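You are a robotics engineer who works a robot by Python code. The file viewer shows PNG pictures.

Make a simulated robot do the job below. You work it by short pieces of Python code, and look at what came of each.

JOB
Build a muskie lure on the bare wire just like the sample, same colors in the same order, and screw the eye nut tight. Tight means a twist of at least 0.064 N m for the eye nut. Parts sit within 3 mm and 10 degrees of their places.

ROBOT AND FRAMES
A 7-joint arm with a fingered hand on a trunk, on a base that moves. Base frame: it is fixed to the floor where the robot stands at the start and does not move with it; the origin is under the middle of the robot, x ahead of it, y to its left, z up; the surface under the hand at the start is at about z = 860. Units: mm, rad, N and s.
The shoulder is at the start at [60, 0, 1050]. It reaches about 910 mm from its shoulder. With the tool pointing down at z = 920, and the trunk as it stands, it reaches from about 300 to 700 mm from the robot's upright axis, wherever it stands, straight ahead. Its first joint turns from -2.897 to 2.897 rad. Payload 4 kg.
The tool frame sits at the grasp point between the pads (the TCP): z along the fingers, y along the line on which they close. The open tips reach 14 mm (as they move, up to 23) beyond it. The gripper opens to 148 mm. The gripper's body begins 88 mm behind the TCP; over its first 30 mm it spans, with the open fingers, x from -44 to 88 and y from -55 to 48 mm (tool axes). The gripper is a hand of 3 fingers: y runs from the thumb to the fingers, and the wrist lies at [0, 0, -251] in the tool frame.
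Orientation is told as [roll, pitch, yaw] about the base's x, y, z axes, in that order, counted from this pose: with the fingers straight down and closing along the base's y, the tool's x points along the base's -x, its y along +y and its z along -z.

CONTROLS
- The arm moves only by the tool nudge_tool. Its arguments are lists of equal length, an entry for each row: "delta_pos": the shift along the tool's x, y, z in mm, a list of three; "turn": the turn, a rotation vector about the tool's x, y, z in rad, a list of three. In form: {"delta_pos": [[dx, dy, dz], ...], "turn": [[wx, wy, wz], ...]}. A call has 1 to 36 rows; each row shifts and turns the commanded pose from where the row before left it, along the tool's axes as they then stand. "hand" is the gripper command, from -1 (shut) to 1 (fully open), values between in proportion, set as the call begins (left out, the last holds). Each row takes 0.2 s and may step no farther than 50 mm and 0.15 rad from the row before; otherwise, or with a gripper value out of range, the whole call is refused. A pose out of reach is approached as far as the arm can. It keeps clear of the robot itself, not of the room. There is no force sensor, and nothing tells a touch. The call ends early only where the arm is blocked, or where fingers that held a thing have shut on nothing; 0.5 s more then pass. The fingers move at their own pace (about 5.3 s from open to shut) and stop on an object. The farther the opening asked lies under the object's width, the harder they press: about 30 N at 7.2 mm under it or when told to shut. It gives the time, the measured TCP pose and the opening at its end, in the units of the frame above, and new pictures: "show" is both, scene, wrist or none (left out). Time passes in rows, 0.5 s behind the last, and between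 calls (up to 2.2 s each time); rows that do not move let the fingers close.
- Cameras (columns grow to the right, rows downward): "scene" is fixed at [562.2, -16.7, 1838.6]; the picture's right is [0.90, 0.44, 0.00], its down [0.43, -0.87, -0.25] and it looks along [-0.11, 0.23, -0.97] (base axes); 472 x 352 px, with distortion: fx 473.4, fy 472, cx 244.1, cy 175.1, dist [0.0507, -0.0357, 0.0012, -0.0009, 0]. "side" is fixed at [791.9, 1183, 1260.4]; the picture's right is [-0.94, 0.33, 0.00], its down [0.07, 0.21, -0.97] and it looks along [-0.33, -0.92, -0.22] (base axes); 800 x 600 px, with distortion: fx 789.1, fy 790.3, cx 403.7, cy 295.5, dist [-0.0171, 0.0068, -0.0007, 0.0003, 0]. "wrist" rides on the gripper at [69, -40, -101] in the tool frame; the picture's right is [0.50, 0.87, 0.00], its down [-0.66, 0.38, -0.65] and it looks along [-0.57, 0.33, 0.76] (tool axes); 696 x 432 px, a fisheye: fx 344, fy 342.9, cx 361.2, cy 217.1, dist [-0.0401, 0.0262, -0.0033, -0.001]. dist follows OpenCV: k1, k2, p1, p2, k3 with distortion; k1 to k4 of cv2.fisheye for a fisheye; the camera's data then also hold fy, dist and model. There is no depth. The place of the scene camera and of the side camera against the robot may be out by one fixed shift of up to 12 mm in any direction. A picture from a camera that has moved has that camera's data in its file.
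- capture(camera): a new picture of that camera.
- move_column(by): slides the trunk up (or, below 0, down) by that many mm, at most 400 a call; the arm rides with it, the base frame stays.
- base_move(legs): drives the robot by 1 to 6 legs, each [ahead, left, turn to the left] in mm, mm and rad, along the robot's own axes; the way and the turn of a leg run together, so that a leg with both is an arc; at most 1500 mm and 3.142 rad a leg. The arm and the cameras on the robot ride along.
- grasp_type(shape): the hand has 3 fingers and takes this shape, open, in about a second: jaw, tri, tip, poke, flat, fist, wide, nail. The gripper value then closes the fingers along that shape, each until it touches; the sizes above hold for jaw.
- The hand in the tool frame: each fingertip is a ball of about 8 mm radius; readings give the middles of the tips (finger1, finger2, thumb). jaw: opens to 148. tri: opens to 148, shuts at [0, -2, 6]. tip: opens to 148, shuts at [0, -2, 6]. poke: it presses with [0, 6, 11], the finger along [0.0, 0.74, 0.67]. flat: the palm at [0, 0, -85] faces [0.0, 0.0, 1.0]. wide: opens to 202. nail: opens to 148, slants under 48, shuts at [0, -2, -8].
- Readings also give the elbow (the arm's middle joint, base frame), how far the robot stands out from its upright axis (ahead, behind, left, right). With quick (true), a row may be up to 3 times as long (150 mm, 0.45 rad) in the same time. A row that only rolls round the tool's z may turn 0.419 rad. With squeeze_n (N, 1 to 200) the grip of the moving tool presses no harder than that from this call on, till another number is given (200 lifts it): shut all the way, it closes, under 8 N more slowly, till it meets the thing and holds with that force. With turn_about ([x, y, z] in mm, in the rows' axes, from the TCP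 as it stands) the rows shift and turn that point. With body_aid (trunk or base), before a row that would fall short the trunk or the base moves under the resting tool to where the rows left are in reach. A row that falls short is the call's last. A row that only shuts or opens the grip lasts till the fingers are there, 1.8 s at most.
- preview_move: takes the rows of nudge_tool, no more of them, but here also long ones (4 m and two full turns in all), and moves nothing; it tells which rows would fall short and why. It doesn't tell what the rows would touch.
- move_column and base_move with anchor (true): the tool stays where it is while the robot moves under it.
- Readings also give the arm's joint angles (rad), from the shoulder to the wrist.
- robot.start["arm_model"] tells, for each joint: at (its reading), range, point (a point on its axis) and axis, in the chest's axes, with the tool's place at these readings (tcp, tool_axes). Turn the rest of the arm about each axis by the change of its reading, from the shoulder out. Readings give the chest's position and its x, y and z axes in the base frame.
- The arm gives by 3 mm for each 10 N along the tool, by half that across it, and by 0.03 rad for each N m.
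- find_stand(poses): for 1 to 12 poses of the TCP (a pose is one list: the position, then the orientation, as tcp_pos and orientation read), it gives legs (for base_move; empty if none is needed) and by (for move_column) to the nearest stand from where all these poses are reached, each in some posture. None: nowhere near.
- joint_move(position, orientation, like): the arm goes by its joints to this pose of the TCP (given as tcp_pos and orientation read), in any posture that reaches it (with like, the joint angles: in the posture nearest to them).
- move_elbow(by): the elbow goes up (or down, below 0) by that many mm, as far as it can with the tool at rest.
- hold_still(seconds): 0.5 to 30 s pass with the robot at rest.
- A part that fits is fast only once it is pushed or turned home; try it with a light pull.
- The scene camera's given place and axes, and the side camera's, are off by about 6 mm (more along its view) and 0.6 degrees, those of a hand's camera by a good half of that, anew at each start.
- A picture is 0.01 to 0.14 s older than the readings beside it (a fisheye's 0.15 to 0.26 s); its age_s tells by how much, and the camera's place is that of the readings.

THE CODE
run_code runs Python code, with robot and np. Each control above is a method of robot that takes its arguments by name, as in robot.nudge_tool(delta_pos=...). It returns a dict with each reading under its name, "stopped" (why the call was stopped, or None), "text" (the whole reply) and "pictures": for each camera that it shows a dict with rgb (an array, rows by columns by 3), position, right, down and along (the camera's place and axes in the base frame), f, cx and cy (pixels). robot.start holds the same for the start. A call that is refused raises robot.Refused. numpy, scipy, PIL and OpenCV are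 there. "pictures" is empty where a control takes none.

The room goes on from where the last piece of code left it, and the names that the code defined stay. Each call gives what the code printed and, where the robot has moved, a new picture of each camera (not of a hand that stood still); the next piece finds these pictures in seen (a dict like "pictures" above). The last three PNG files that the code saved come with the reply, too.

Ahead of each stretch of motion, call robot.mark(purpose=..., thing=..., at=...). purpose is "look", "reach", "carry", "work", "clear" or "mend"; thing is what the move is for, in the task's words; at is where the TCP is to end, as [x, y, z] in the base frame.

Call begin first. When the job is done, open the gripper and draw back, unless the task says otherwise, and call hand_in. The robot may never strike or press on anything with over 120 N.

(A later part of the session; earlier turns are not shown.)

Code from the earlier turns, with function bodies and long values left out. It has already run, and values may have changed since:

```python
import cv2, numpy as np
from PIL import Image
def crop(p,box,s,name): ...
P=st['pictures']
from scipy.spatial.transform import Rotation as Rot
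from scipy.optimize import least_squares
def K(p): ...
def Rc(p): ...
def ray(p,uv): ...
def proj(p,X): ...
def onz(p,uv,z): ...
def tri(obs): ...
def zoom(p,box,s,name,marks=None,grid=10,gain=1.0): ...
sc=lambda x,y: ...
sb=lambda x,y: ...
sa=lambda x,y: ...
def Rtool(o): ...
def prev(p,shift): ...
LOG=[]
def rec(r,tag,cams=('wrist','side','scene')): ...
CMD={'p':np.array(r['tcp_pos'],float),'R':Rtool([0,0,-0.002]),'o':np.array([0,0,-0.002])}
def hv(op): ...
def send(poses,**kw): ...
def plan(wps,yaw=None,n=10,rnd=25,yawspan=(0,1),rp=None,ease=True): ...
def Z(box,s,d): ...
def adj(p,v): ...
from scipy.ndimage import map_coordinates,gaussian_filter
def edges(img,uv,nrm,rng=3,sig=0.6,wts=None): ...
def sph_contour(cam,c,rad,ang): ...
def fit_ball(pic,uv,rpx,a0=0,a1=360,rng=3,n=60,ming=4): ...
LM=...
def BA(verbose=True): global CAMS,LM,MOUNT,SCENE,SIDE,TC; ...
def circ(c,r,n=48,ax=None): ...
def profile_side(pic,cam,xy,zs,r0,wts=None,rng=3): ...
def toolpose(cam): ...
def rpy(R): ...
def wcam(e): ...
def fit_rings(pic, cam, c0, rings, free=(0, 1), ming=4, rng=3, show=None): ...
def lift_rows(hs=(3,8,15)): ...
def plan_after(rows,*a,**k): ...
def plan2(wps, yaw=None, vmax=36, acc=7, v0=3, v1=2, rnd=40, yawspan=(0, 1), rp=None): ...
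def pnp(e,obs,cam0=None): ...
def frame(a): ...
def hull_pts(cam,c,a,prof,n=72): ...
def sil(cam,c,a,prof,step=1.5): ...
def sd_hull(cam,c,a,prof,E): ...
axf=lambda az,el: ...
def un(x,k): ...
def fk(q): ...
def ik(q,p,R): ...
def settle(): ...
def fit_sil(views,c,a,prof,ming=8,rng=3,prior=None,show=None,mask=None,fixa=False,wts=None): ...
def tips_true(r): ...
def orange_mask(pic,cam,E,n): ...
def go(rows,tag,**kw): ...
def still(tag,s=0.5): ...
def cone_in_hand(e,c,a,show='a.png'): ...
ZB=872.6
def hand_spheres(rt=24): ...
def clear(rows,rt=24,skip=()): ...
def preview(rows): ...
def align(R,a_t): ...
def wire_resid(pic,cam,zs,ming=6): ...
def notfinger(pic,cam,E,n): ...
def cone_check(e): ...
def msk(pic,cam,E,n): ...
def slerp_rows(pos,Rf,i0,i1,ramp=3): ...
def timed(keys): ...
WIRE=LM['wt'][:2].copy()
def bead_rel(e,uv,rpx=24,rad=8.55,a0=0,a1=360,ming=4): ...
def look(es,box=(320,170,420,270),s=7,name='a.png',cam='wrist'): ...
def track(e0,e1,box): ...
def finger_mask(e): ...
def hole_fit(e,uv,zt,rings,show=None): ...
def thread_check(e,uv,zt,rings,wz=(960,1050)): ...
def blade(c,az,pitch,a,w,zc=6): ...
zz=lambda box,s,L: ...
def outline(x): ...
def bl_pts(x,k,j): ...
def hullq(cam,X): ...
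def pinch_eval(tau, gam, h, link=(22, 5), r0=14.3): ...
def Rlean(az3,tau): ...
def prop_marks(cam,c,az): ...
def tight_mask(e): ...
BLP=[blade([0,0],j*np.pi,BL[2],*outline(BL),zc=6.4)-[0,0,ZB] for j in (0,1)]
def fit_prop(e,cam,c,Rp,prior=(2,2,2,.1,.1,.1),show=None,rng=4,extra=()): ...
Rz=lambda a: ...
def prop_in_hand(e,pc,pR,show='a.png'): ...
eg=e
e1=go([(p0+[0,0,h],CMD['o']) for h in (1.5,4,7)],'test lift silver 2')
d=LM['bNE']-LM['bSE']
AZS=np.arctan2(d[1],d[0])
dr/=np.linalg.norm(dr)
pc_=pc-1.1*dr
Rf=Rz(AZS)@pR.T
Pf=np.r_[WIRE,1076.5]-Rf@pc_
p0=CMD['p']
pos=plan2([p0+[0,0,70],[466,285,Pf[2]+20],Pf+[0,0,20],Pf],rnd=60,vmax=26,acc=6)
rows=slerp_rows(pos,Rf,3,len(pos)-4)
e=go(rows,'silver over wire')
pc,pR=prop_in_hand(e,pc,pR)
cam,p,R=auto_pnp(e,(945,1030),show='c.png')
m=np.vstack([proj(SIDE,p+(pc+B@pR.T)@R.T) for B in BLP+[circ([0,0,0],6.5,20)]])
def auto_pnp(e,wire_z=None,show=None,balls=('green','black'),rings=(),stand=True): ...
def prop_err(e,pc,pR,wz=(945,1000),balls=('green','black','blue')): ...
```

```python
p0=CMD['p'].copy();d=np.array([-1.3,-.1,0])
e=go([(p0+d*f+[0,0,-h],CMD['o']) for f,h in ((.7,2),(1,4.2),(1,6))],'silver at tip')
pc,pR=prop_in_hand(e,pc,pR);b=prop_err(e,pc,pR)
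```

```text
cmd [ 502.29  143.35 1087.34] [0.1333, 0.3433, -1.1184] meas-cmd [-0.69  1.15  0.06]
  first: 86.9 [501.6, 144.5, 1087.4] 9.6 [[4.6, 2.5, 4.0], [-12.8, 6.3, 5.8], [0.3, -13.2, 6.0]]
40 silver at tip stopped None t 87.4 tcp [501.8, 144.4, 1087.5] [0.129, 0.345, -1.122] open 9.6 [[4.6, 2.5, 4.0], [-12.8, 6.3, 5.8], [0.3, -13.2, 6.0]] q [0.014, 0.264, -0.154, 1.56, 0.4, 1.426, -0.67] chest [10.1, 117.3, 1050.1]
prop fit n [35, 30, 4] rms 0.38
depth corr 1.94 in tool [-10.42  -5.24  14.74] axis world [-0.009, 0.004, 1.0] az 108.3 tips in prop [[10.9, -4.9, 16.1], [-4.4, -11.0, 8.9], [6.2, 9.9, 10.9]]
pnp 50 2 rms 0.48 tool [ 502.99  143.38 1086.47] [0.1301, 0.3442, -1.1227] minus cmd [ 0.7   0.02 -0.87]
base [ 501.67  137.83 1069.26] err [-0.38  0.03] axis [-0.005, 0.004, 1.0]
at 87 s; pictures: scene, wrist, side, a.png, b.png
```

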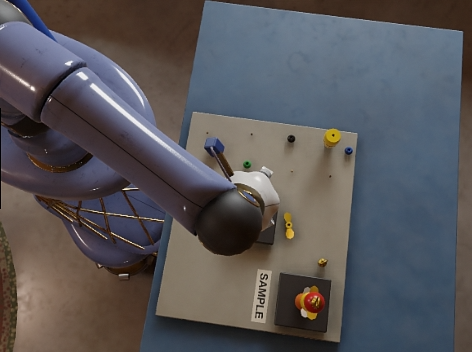

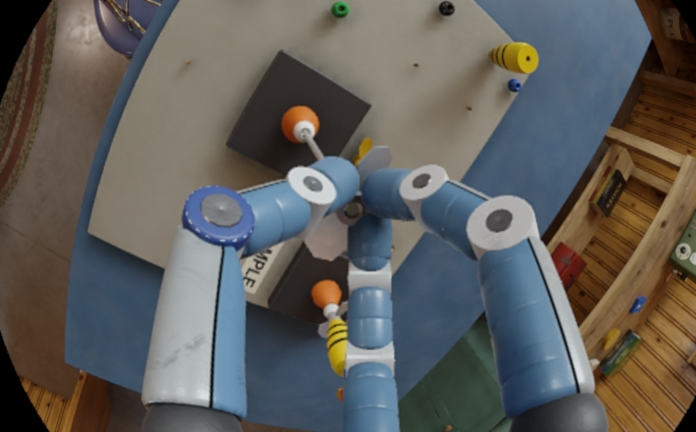

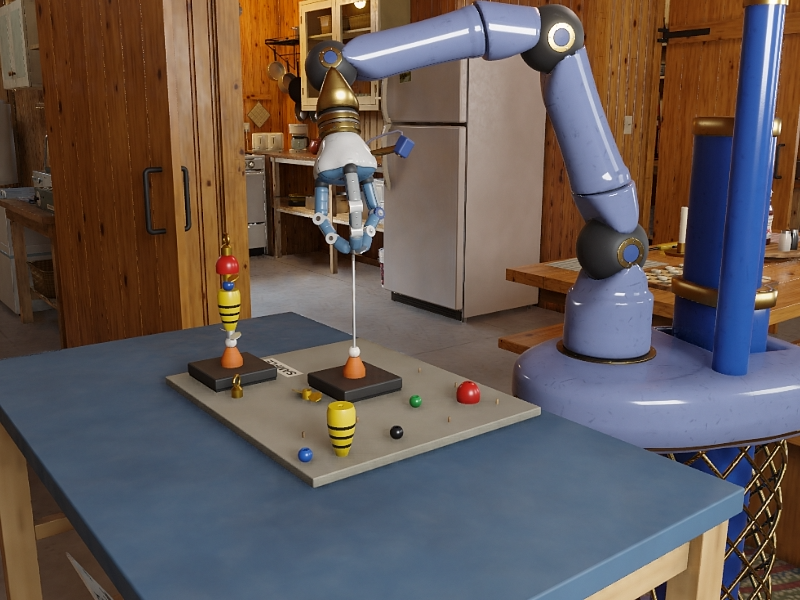

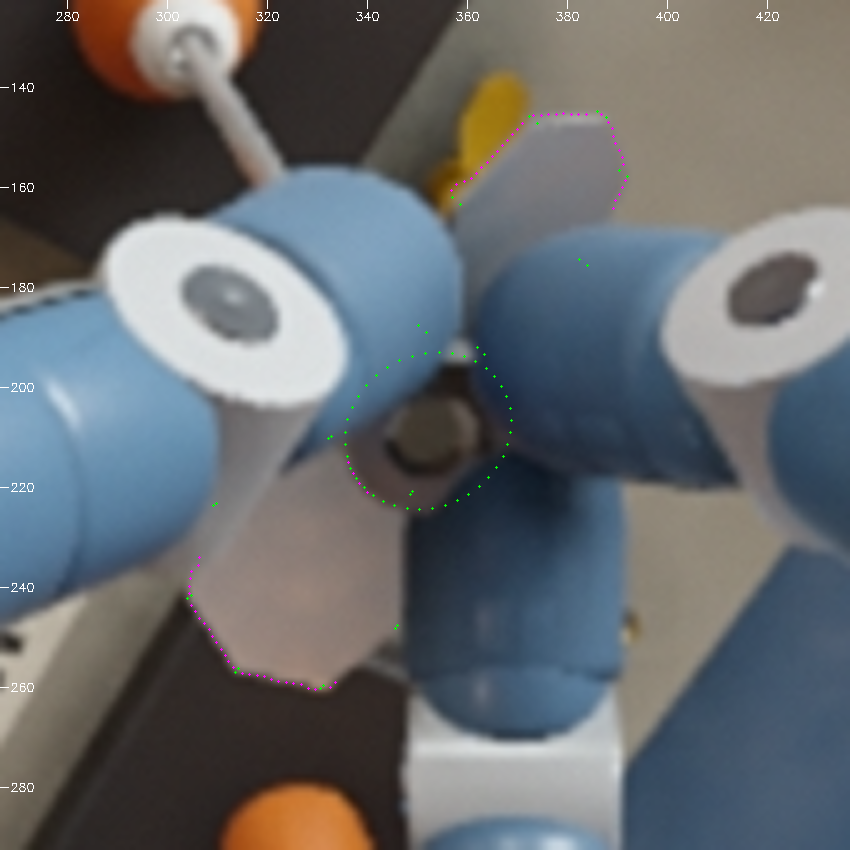

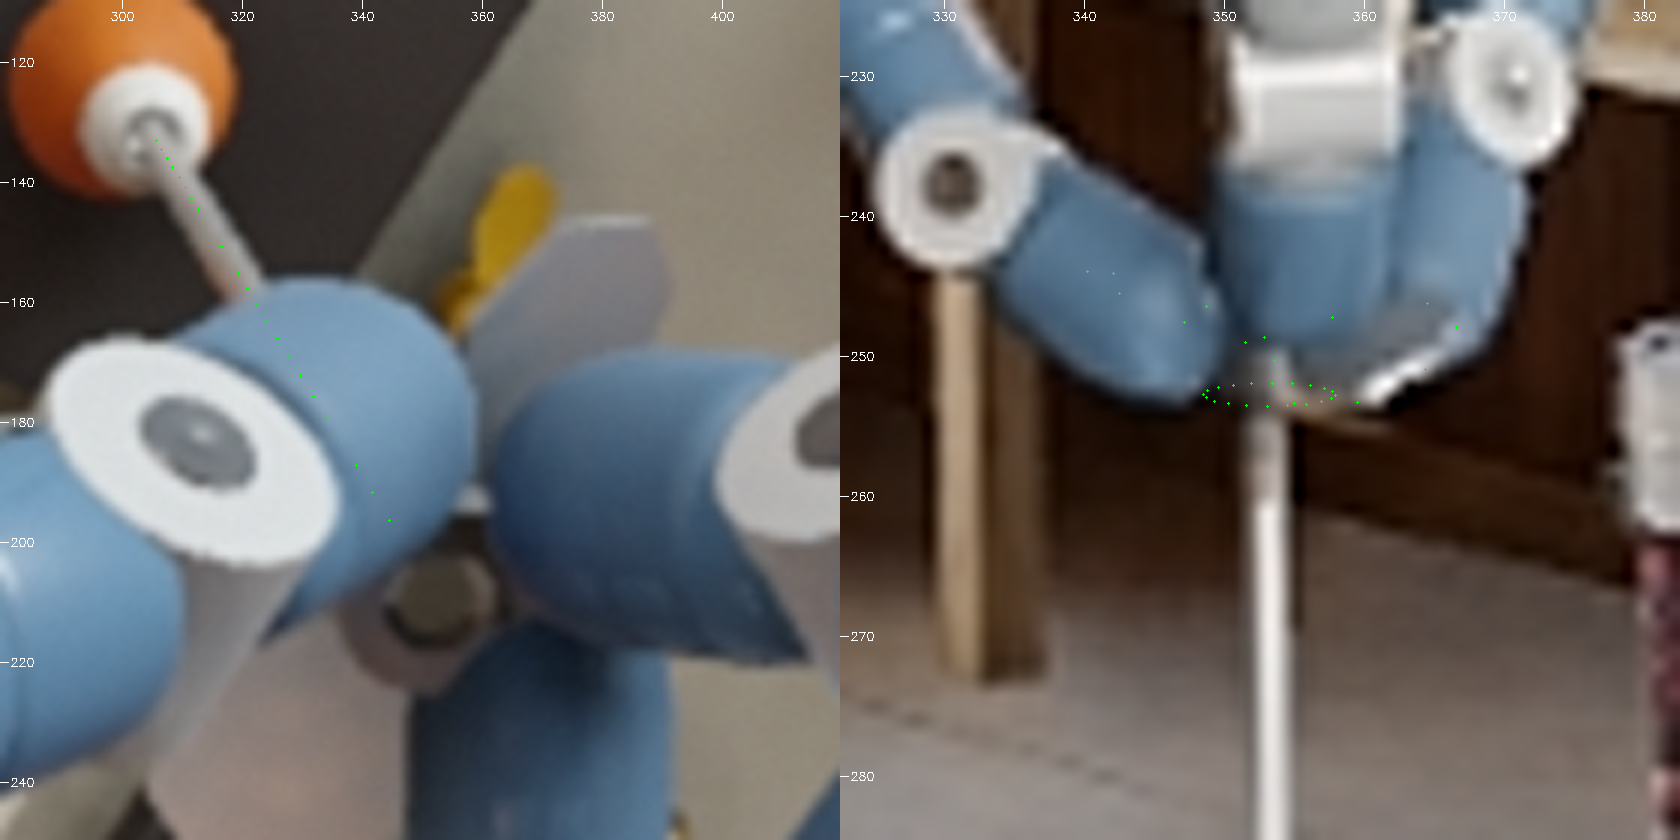

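```python
p0=CMD['p'].copy();d=np.array([.1,0,0])
e=go([(p0+d+[0,0,-h],CMD['o']) for h in (1,2.5,4.5,7,10,13,16)],'silver threading')
pc,pR=prop_in_hand(e,pc,pR,show=None);b=prop_err(e,pc,pR)
```

```text
cmd [ 502.39  143.35 1071.34] [0.1333, 0.3433, -1.1184] meas-cmd [2.31 1.95 1.56]
  first: 89.3 [504.7, 145.3, 1072.9] 8.9 [[4.6, 2.5, 4.0], [-12.6, 6.6, 4.8], [0.0, -14.2, 5.6]]
41 silver threading stopped None t 89.8 tcp [504.8, 145.3, 1072.6] [0.129, 0.345, -1.122] open 8.8 [[5.3, 2.5, 5.1], [-12.8, 7.0, 5.9], [-0.6, -12.6, 5.5]] q [0.014, 0.274, -0.152, 1.593, 0.403, 1.386, -0.686] chest [10.1, 117.3, 1050.1]
prop fit n [29, 32, 4] rms 0.41
depth corr 4.12 in tool [-11.63  -4.89  15.7 ] axis world [-0.02, 0.035, 0.999] az 107.0 tips in prop [[12.2, -4.1, 17.0], [-3.6, -11.2, 10.0], [5.4, 9.9, 12.6]]
pnp 59 2 rms 0.51 tool [ 503.77  143.94 1071.56] [0.1305, 0.3435, -1.1228] minus cmd [1.38 0.59 0.22]
base [ 503.25  137.84 1053.09] err [1.2  0.04] axis [-0.018, 0.036, 0.999]
at 90 s; pictures: scene, wrist, side, b.png
```

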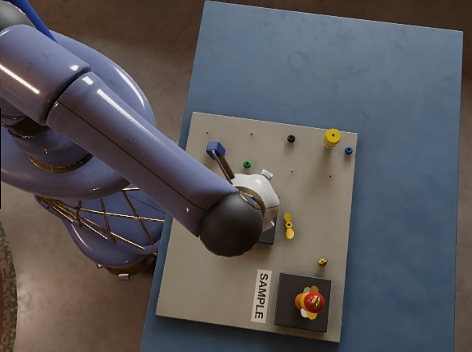

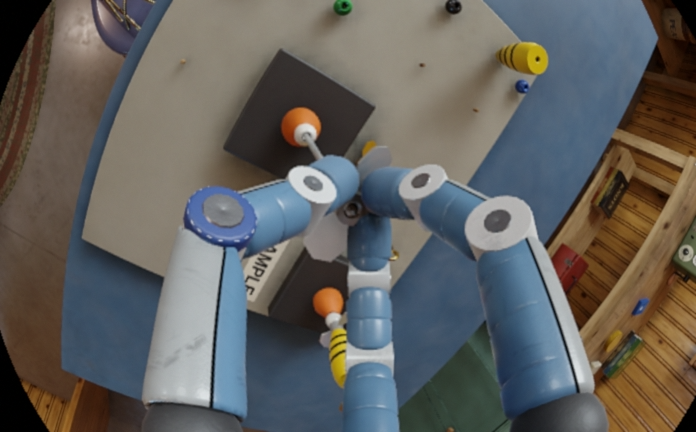

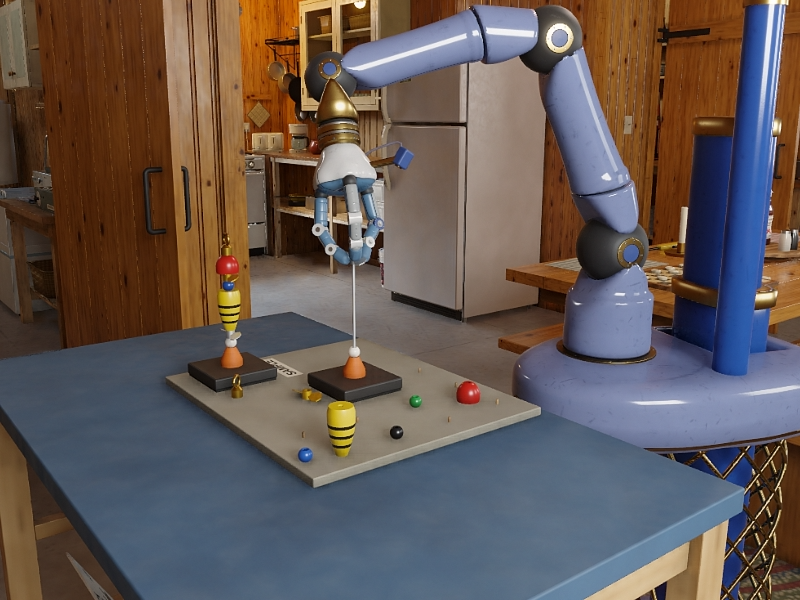

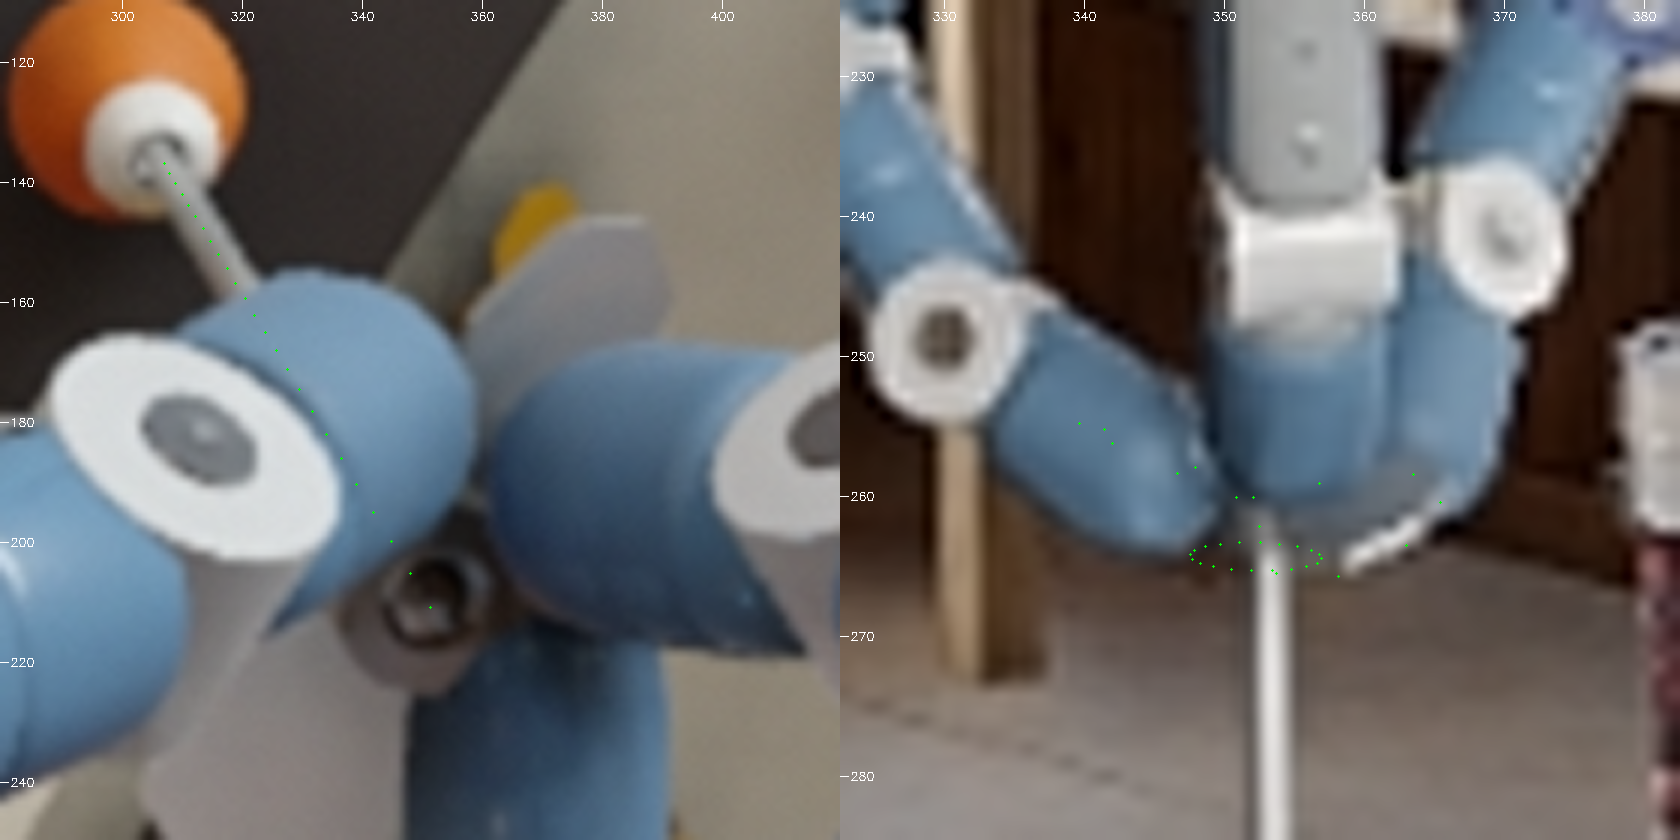

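```python
p0=CMD['p'].copy()
rows=plan([[p0[0]-.4,p0[1]-.2,1003]],n=9);print(clear(rows[4:],24))
r=send(rows)
if not r['stopped']:
    robot.mark(purpose='clear',thing='silver propeller',at=CMD['p'].round(1).tolist())
    e=go([(CMD['p'],CMD['o'])],'silver released',hand=hv(30))
    zoom(e['side'],(200,220,430,400),6,'b.png')
Y=LM['yellow'][:2];zs=ZB+np.arange(2,59,3.)
o,l=profile_side(P['side'],SIDE,Y,zs,np.interp(zs-ZB,[0,20,40,50,60],[7.5,13,16.5,16.5,14.5]),rng=2.5,wts=[-.5,-.5,1]);o[:,0]-=ZB;print(o)
```

```text
{'wire': (8.2, 4), 'sample': (101.7, 0), 'sprop1': (115.2, 4), 'sprop2': (89.9, 4), 'yellow': (188.3, 4), 'red': (160.9, 4), 'green': (136.3, 4), 'black': (184.8, 4), 'blue': (236.9, 4), 'pA': (137.4, 4), 'pB': (159.3, 4), 'pC': (189.5, 4), 'pD': (150.4, 4), 'pE': (193.3, 4), 'pF': (212.0, 4), 'board': (109.8, 4), 'stand': (89.9, 4)}
cmd [ 501.99  143.15 1003.  ] [0.1333, 0.3433, -1.1184] meas-cmd [ 2.61 -0.55 -1.  ]
cmd [ 501.99  143.15 1003.  ] [0.1333, 0.3433, -1.1184] meas-cmd [ 2.61 -0.65 -0.8 ]
  first: 93.3 [504.6, 142.5, 1002.2] 30.9 [[19.0, 11.8, 6.8], [-19.2, 12.9, 5.3], [-0.6, -23.2, 6.5]]
42 silver released stopped None t 93.8 tcp [504.6, 142.5, 1002.2] [0.13, 0.344, -1.125] open 31.0 [[19.0, 11.8, 6.8], [-19.2, 12.9, 5.3], [-0.6, -23.2, 6.5]] q [0.026, 0.332, -0.14, 1.735, 0.431, 1.203, -0.77] chest [10.1, 117.3, 1050.1]
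[[ 2.    0.34  7.01 18.74 36.85]
 [ 5.   -0.01  8.3  18.   37.63]
 [ 8.    0.22  9.47  8.39 21.58]
 [11.   -0.01  7.64  0.    0.  ]
 [14.    0.8  10.43 19.95 30.09]
 [17.    0.05 12.   19.28 36.24]
 [20.   -0.19 13.29  7.38 21.54]
 [23.    0.5  11.17  0.   14.78]
 [26.    0.5  13.3  22.67 29.38]
 [29.    0.27 14.52 20.84 31.82]
 [32.   -0.02 15.56  8.71 23.37]
 [35.    0.04 13.05 20.17 13.89]
 [38.    0.32 14.89 26.3  24.05]
 [41.    0.32 15.7  25.87 22.01]
 [44.    0.32 15.93 26.76 22.57]
 [47.    0.32 16.04 27.34 26.34]
 [50.    0.26 16.1  27.07 27.65]
 [53.    0.38 15.84 26.26 27.26]
 [56.    0.32 15.07 30.05 27.31]]
at 94 s; pictures: scene, wrist, side, b.png
```

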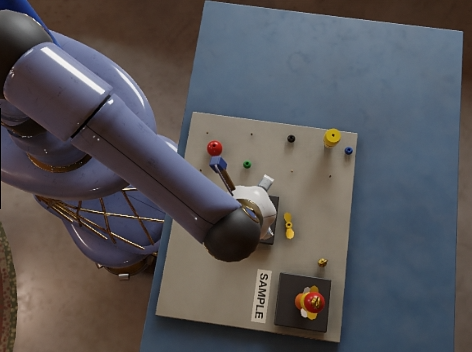

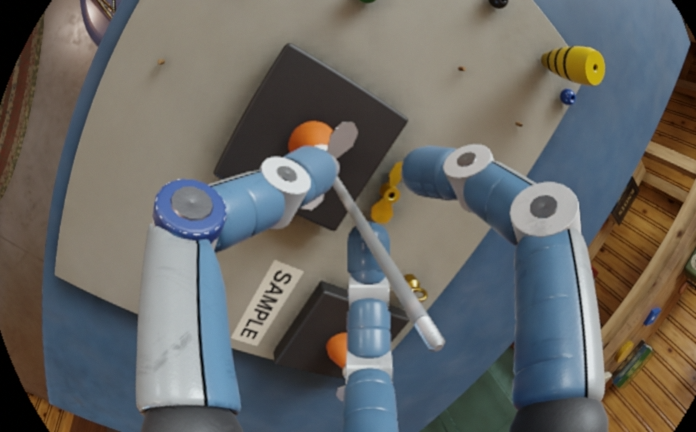

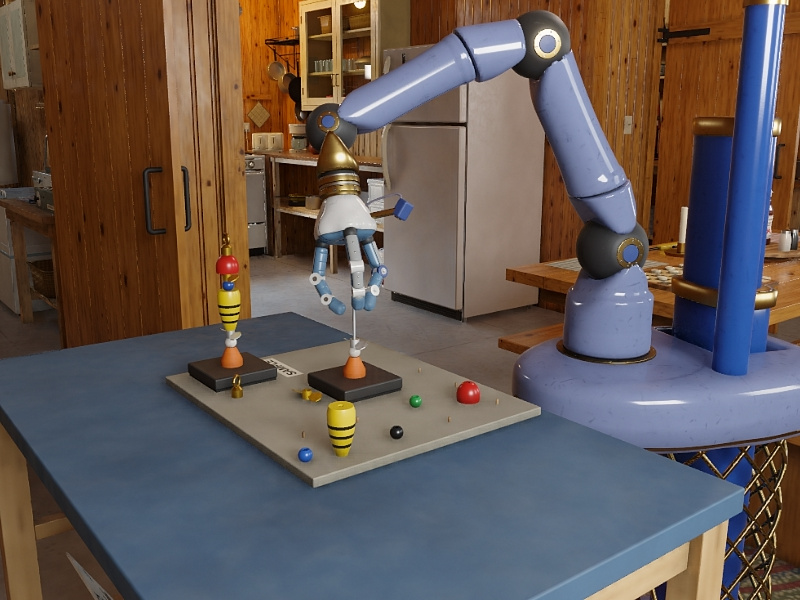

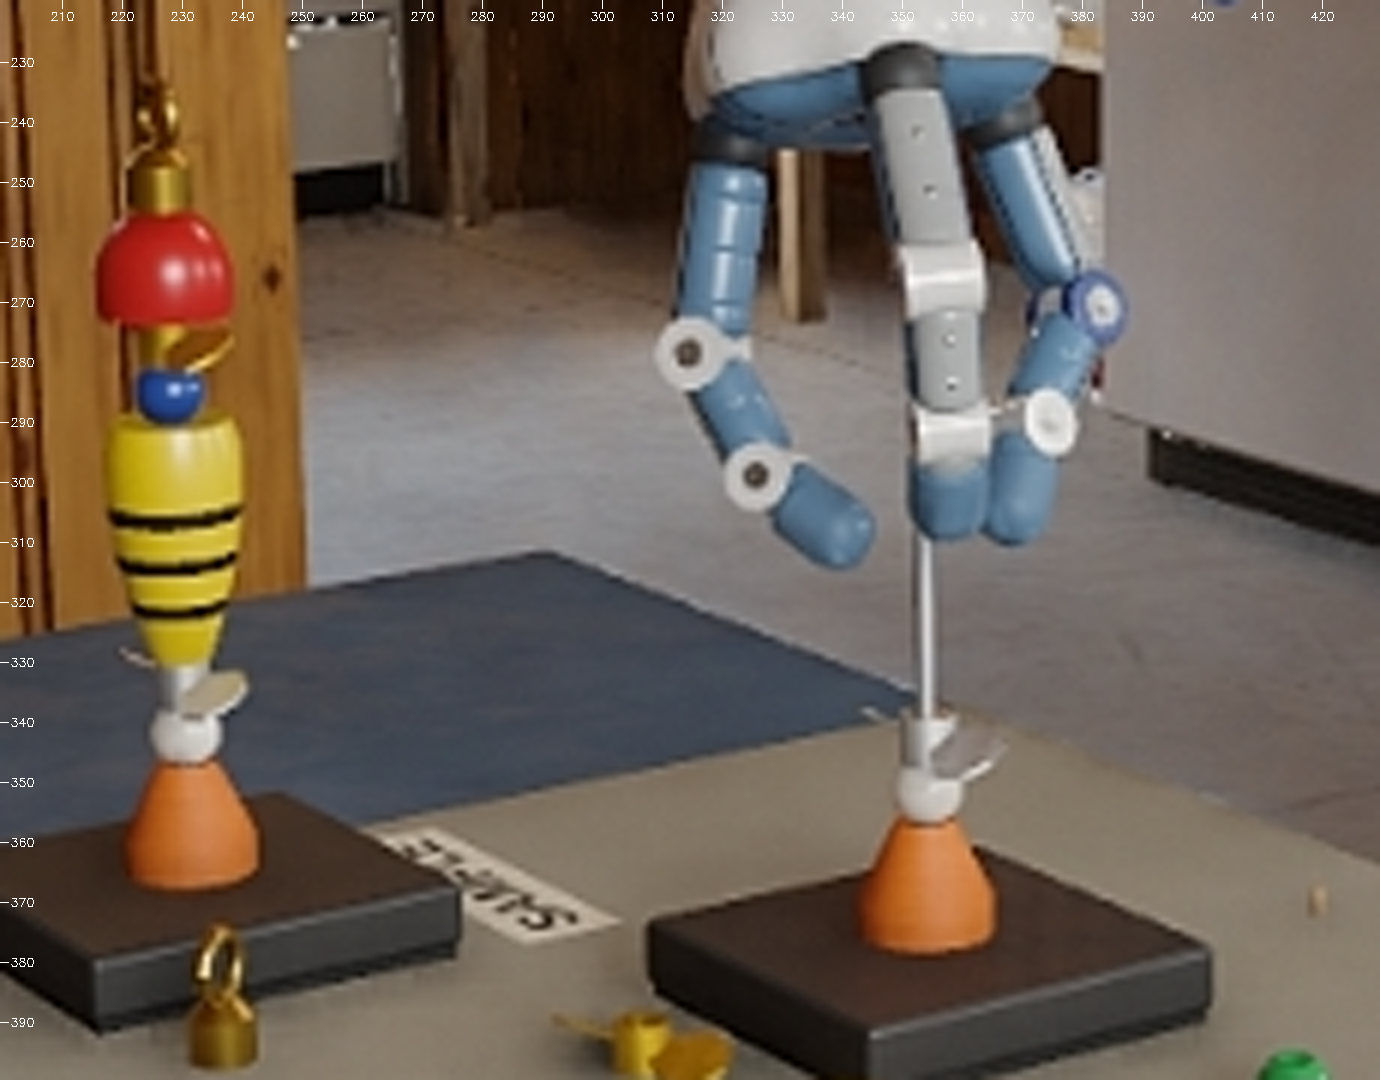

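```python
cam,p,R=auto_pnp(e,(960,1060));c_,Rp_=fit_prop(e,cam,np.r_[WIRE,935],Rz(AZS),prior=(.5,.5,.5,.02,.02,.2));print(c_,np.degrees(Rot.from_matrix(Rp_).as_euler('xyz')))
p0=CMD['p'];Y=np.array([577.7,351.8])
pos=timed([(3,p0+[0,0,50]),(6,[504,150,1106]),(11,[552,285,1085]),(14,np.r_[Y-[2,6],1010]),(16,np.r_[Y,962]),(20,np.r_[Y,924])])
rows=slerp_rows(pos,Rtool([0,0,-.75]),4,15)
print(clear(rows,33));print(preview(rows))
robot.mark(purpose='reach',thing='yellow body',at=[577.7,351.8,924])
e=go(rows,'at yellow',hand=hv(48))
cam,p,R=auto_pnp(e,balls=('green','black','blue'))
c,sd,n=fit_rings(e['wrist'],cam,np.r_[Y,ZB+60],[(0,14,0,360)],show='a.png',rng=5);print(c,sd,n,c-p)
```

```text
pnp 86 0 rms 0.38 tool [ 504.27  143.11 1001.34] [0.1288, 0.3446, -1.1255] minus cmd [ 2.27 -0.04 -1.66]
prop fit n [54, 17, 1] rms 0.34
[502.23 137.57 935.26] [ -1.2    0.78 107.76]
{'wire': (16.6, 4), 'sample': (97.1, 2), 'sprop1': (111.8, 0), 'sprop2': (85.1, 0), 'yellow': (5.6, 19), 'red': (158.7, 0), 'green': (119.8, 19), 'black': (46.5, 19), 'blue': (23.3, 19), 'pA': (133.8, 0), 'pB': (155.8, 0), 'pC': (121.2, 19), 'pD': (62.6, 19), 'pE': (57.0, 19), 'pF': (208.9, 19), 'board': (35.9, 19), 'stand': (90.1, 0)}
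max step 38.15439696986929 0.05352458200944924
every row is in reach
fingertips at the last pose, as now bent (base frame): [[572.0, 373.0, 918.0], [602.0, 347.0, 918.0], [563.0, 335.0, 918.0]]
cmd [577.7 351.8 924. ] [0.0, 0.0, -0.75] meas-cmd [2.  0.7 0.6]
  first: 98.1 [579.7, 352.5, 924.6] 48.6 [[26.6, 15.5, 5.4], [-28.4, 16.2, 6.5], [0.2, -31.8, 5.9]]
43 at yellow stopped None t 98.6 tcp [579.6, 352.7, 924.8] [0.001, 0.001, -0.75] open 48.6 [[26.6, 15.5, 5.4], [-28.4, 16.2, 6.5], [0.2, -31.8, 5.9]] q [-0.459, 0.735, -0.038, 1.264, 0.028, 1.143, -0.403] chest [10.1, 117.4, 1050.1]
pnp 69 0 rms 0.21 tool [579.68 351.51 923.36] [0.0007, 0.0002, -0.7511] minus cmd [ 1.98 -0.29 -0.64]
[578.08 351.07 932.6 ] 0.477128236171427 40 [-1.6  -0.44  9.24]
at 99 s; pictures: scene, wrist, side, a.png
```

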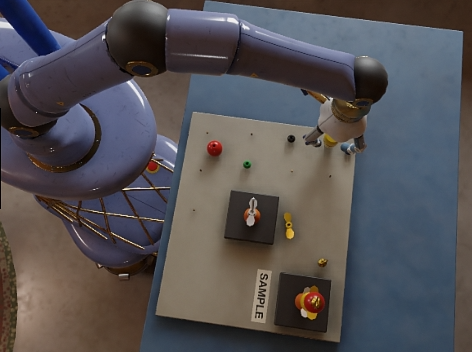

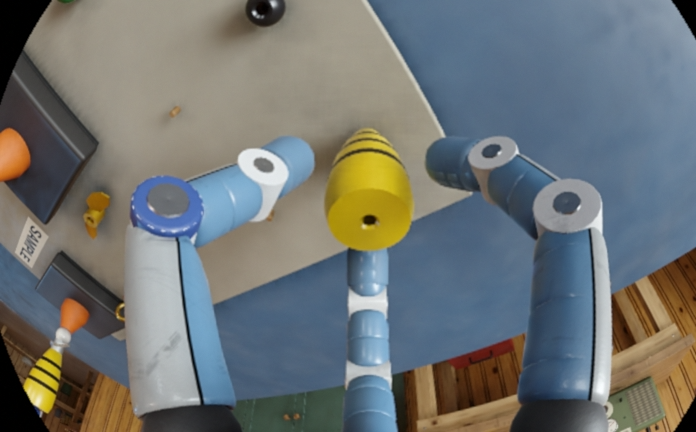

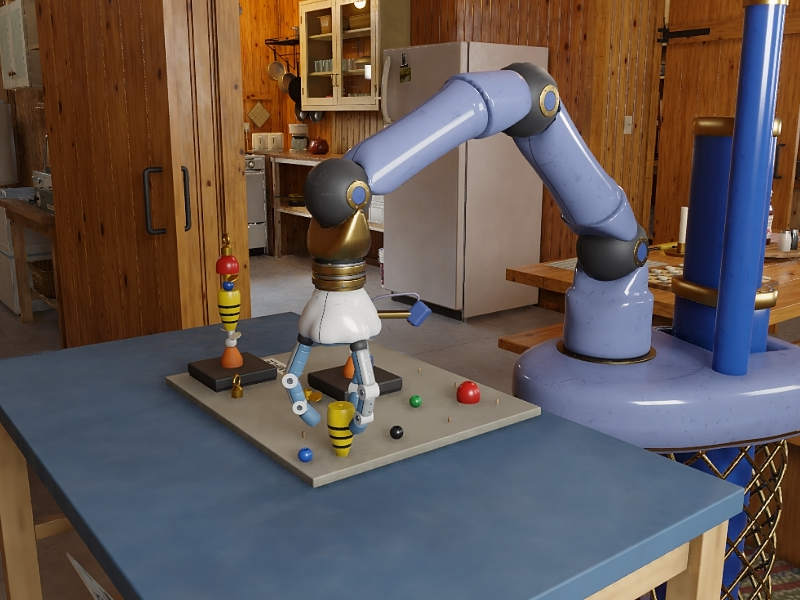

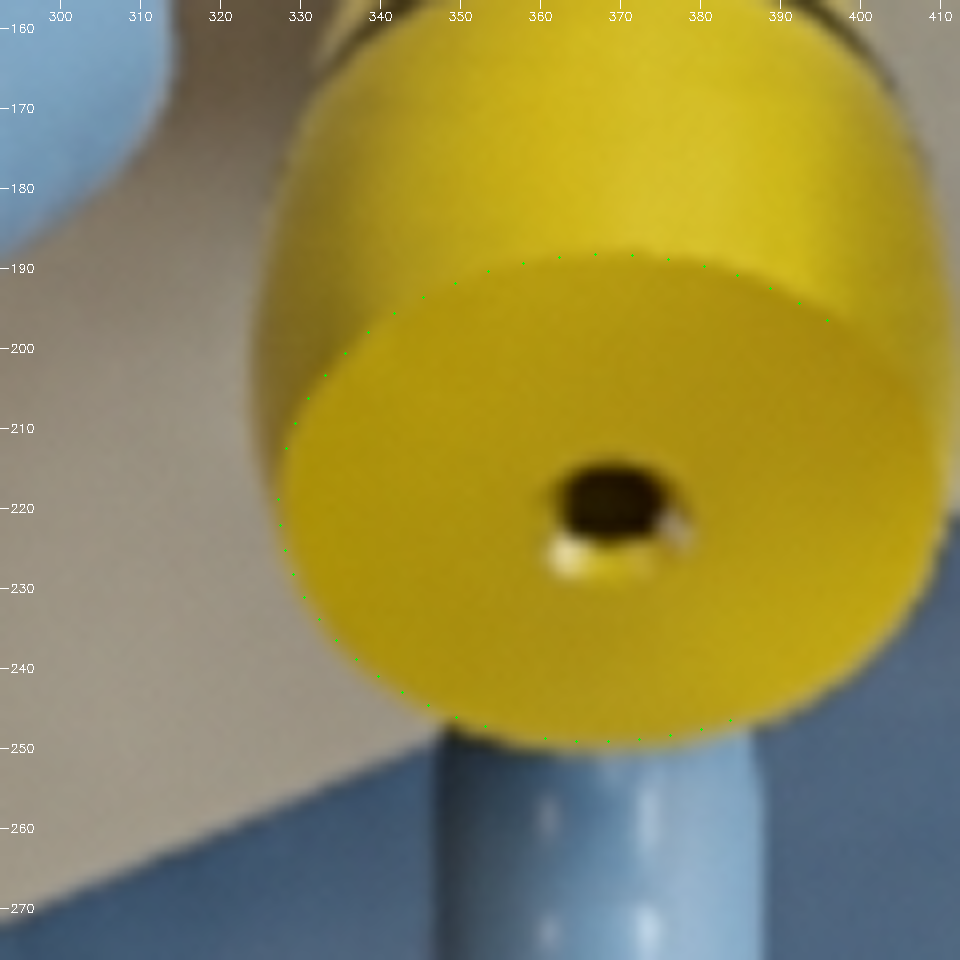

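```python
PY=[(0,6.6),(5,8.3),(17,12.1),(29,14.6),(41,15.8),(48,16.05),(53,15.7),(60,14.2)]
def yellow_mask(pic,cam,E,n):
    im=pic['rgb'].astype(float);s=lambda Q:np.stack([map_coordinates(im[...,c],[Q[:,1],Q[:,0]],order=1) for c in range(3)],-1)
    a=s(E-1.5*n);b=s(E+2*n);return (a[:,0]>1.6*a[:,2])&(b[:,2]<1.08*b[:,0])
yb,ya,sd,n=fit_sil([(e['wrist'],cam),(e['side'],SIDE)],np.r_[Y,ZB],[0,0,1.],PY,mask=yellow_mask,rng=2,show='b.png');print(yb,ya.round(4).tolist(),sd,n)
yb_t,ya_t=R.T@(yb-p),R.T@ya
q=CMD['p']+[-.5,-.25,0]
e=go([(q,CMD['o'])]*3,'grip yellow',hand=-1,squeeze_n=6)
cam,p,R=auto_pnp(e)
yb,ya,sd,n=fit_sil([(e['wrist'],cam),(e['side'],SIDE)],np.r_[Y,ZB],[0,0,1.],PY,mask=yellow_mask,rng=2,show='a.png');print(yb,ya.round(4).tolist(),sd,n,R.T@(yb-p))
yb_t,ya_t=R.T@(yb-p),R.T@ya
```

```text
[577.76 350.99 872.92] [0.0057, 0.0081, 1.0] 0.5538257618967157 [152, 65]
cmd [577.2  351.55 924.  ] [0.0, 0.0, -0.75] meas-cmd [ 0.7   0.65 -0.4 ]
  first: 100.4 [577.9, 352.2, 923.6] 28.7 [[17.7, 10.4, 6.1], [-19.5, 11.0, 6.5], [0.2, -22.0, 5.7]]
44 grip yellow stopped None t 100.9 tcp [578.0, 352.2, 923.6] [0.001, 0.001, -0.75] open 28.6 [[17.7, 10.4, 6.1], [-19.5, 11.0, 6.5], [0.2, -22.0, 5.7]] q [-0.459, 0.731, -0.038, 1.272, 0.028, 1.138, -0.403] chest [10.2, 117.4, 1050.1]
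pnp 69 0 rms 0.34 tool [578.47 351.13 922.89] [0.0014, -0.0004, -0.7512] minus cmd [ 1.27 -0.42 -1.11]
[578.82 351.81 873.47] [-0.0297, -0.031, 0.9991] 0.5341587994578748 [86, 51] [ 0.23  0.66 49.42]
at 101 s; pictures: scene, wrist, side, b.png, a.png
```

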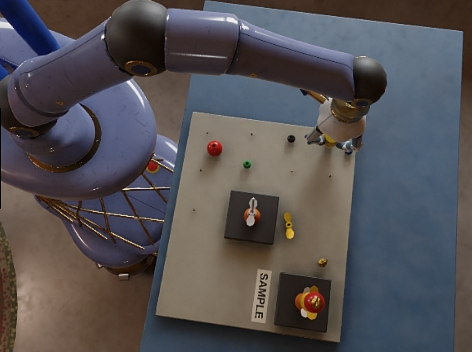

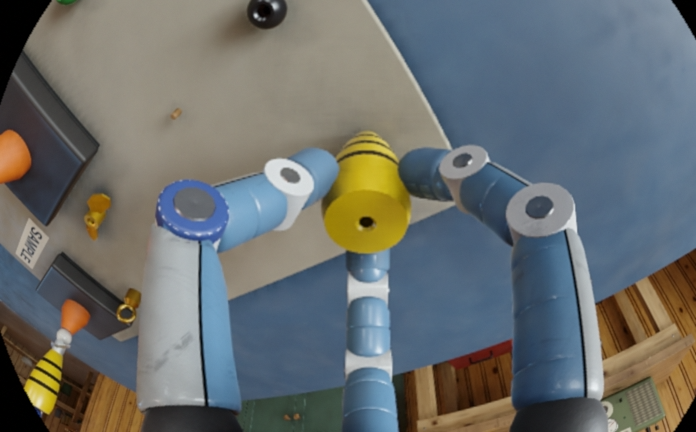

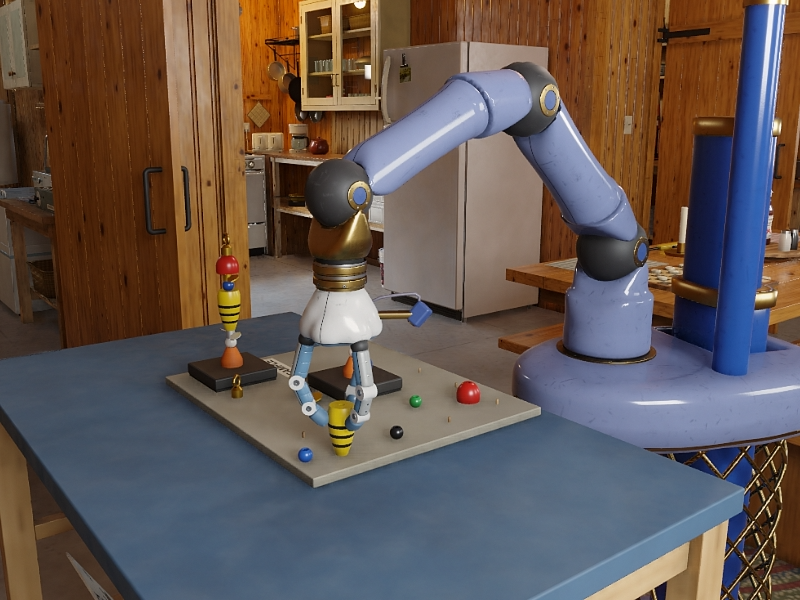

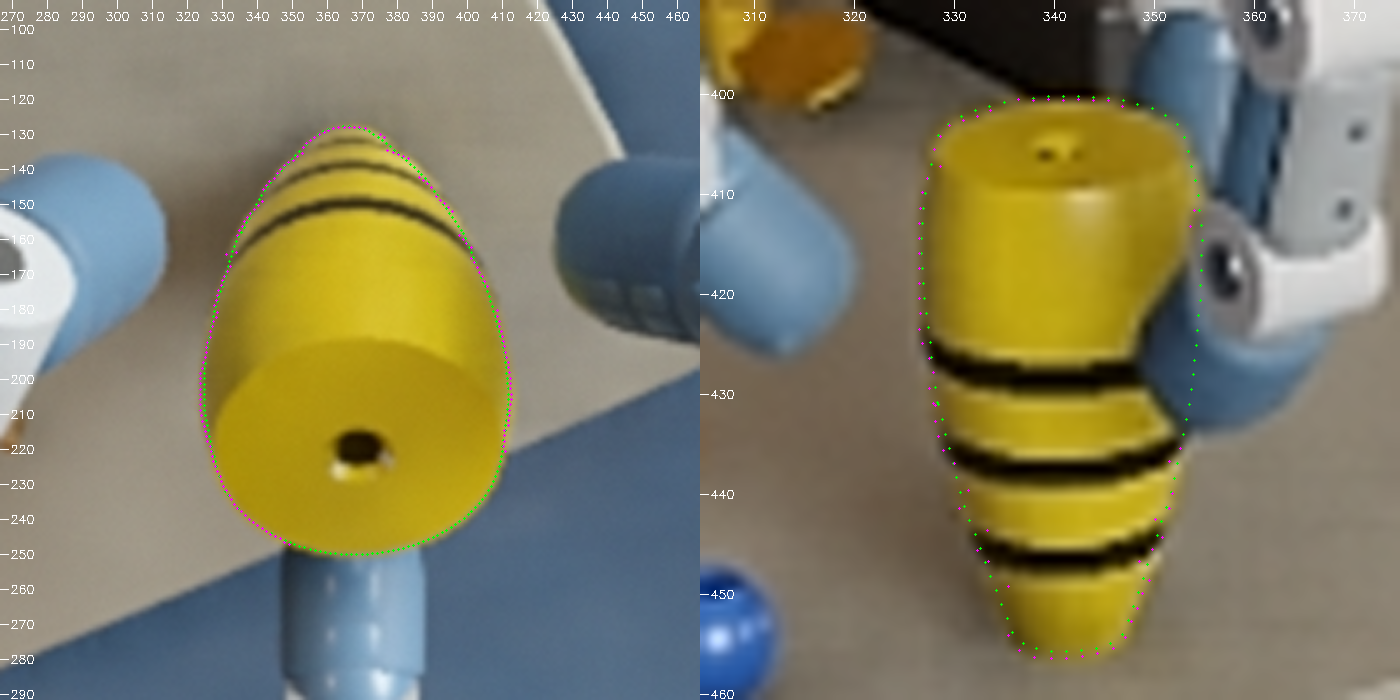

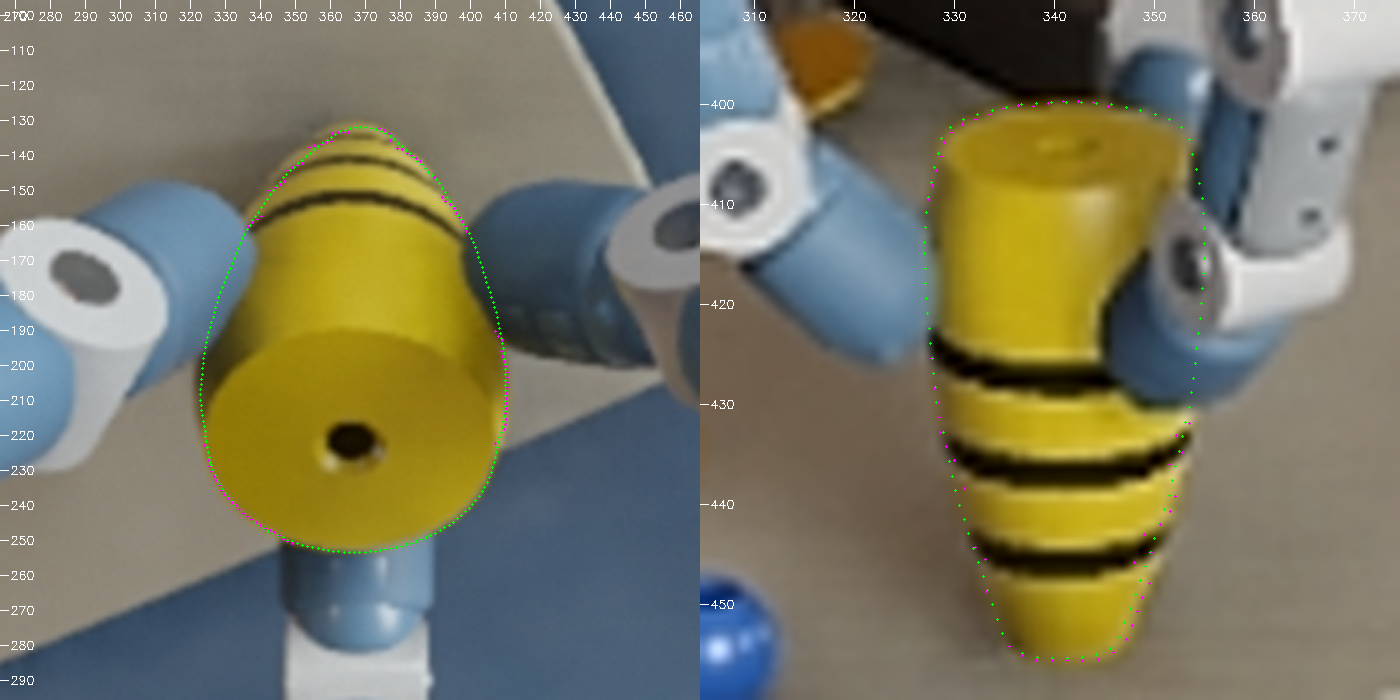

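```python
robot.mark(purpose='carry',thing='yellow body',at=[502,138,997])
Rf=align(CMD['R'],CMD['R'].T@(np.array([-.015,-.02,1])/np.linalg.norm([-.015,-.02,1])));Pf=np.r_[WIRE,1076]-Rf@yb_t-[.8,0,0];p0=CMD['p']
pos=plan2([p0+[0,0,80],[535,240,Pf[2]+20],Pf+[0,0,20],Pf],rnd=60,vmax=30,acc=7);rows=slerp_rows(pos,Rf,3,len(pos)-4)
print(len(rows),preview(rows));eg=e
e=go(rows,'yellow over wire')
def body_check(e,b_t,a_t,prof,mask,wz=(960,1040)):
    cam,p,R=auto_pnp(e,wz,balls=('green','black'))
    b,a,sd,n=fit_sil([(e['wrist'],cam),(e['side'],SIDE),(e['side'],SIDE)],p+R@b_t,R@a_t,prof,mask=mask,rng=2.5,show='a.png')
    print('base',b,'err',b[:2]-WIRE,'axis',a.round(4).tolist(),round(sd,2),n,'in tool',R.T@(b-p));return cam,p,R,b,a
cam,p,R,b,a=body_check(e,yb_t,ya_t,PY,yellow_mask)
print(track(eg,e,(355,210,380,235)),track(eg,e,(350,135,385,160)))
zs=b[2]+np.array([2,3,4,5,6,7,14,15,16,17,26,27,28,29,54,56]);o,l=profile_side(e['side'],SIDE,WIRE,zs,np.interp(zs-b[2],*np.array(PY).T),rng=2.5,wts=[-.5,-.5,1]);print(o)
```

```text
max step 30.046001660342057 0.0024994793618927686
18 every row is in reach
fingertips at the last pose, as now bent (base frame): [[496.0, 158.0, 1119.0], [524.0, 134.0, 1119.0], [488.0, 123.0, 1121.0]]
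cmd [ 501.71  138.15 1125.42] [-0.0249, -0.0027, -0.75] meas-cmd [ 3.09 -1.05  1.18]
  first: 104.8 [504.8, 137.1, 1126.6] 28.6 [[17.7, 10.4, 6.1], [-19.5, 11.0, 6.5], [0.2, -22.0, 5.7]]
45 yellow over wire stopped None t 105.3 tcp [504.7, 137.2, 1126.3] [-0.025, -0.002, -0.751] open 28.6 [[17.7, 10.4, 6.1], [-19.5, 11.0, 6.5], [0.2, -22.0, 5.7]] q [-0.154, 0.232, -0.113, 1.433, 0.005, 1.492, -0.782] chest [10.1, 117.3, 1050.1]
pnp 78 1 rms 0.39 tool [ 503.86  137.01 1124.58] [-0.025, -0.0037, -0.7501] minus cmd [ 2.15 -1.13 -0.84]
base [ 503.86  135.87 1074.85] err [ 1.82 -1.93] axis [-0.0312, -0.003, 0.9995] 0.68 [94, 47, 47] in tool [-0.6   0.41 49.74]
([0.125, -0.125], 0.982) ([0.0, 0.125], 0.985)
[[1076.85   -0.62    7.9    40.13   44.57]
 [1077.85   -0.55    8.17   38.34   51.13]
 [1078.85   -0.97    8.65   38.73   47.09]
 [1079.85   -0.69    9.13   41.43   40.41]
 [1080.85   -0.49    9.37   40.62   46.49]
 [1081.85   -0.62    9.55   37.35   48.87]
 [1088.85    1.16   10.26   23.59   15.78]
 [1089.85    0.89   10.85   20.35   31.54]
 [1090.85   -0.63   12.4    25.24   45.74]
 [1091.85   -0.83   12.65   29.63   54.78]
 [1100.85   -0.56   13.01   18.54   29.67]
 [1101.85    0.19   14.11   25.85   35.07]
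 [1102.85   -0.01   14.39   28.36   41.24]
 [1103.85   -0.22   14.39   29.43   39.39]
 [1128.85    0.67   15.76   27.84    2.24]
 [1130.85   -1.38   13.01   25.33    0.  ]]
at 105 s; pictures: scene, wrist, side
```

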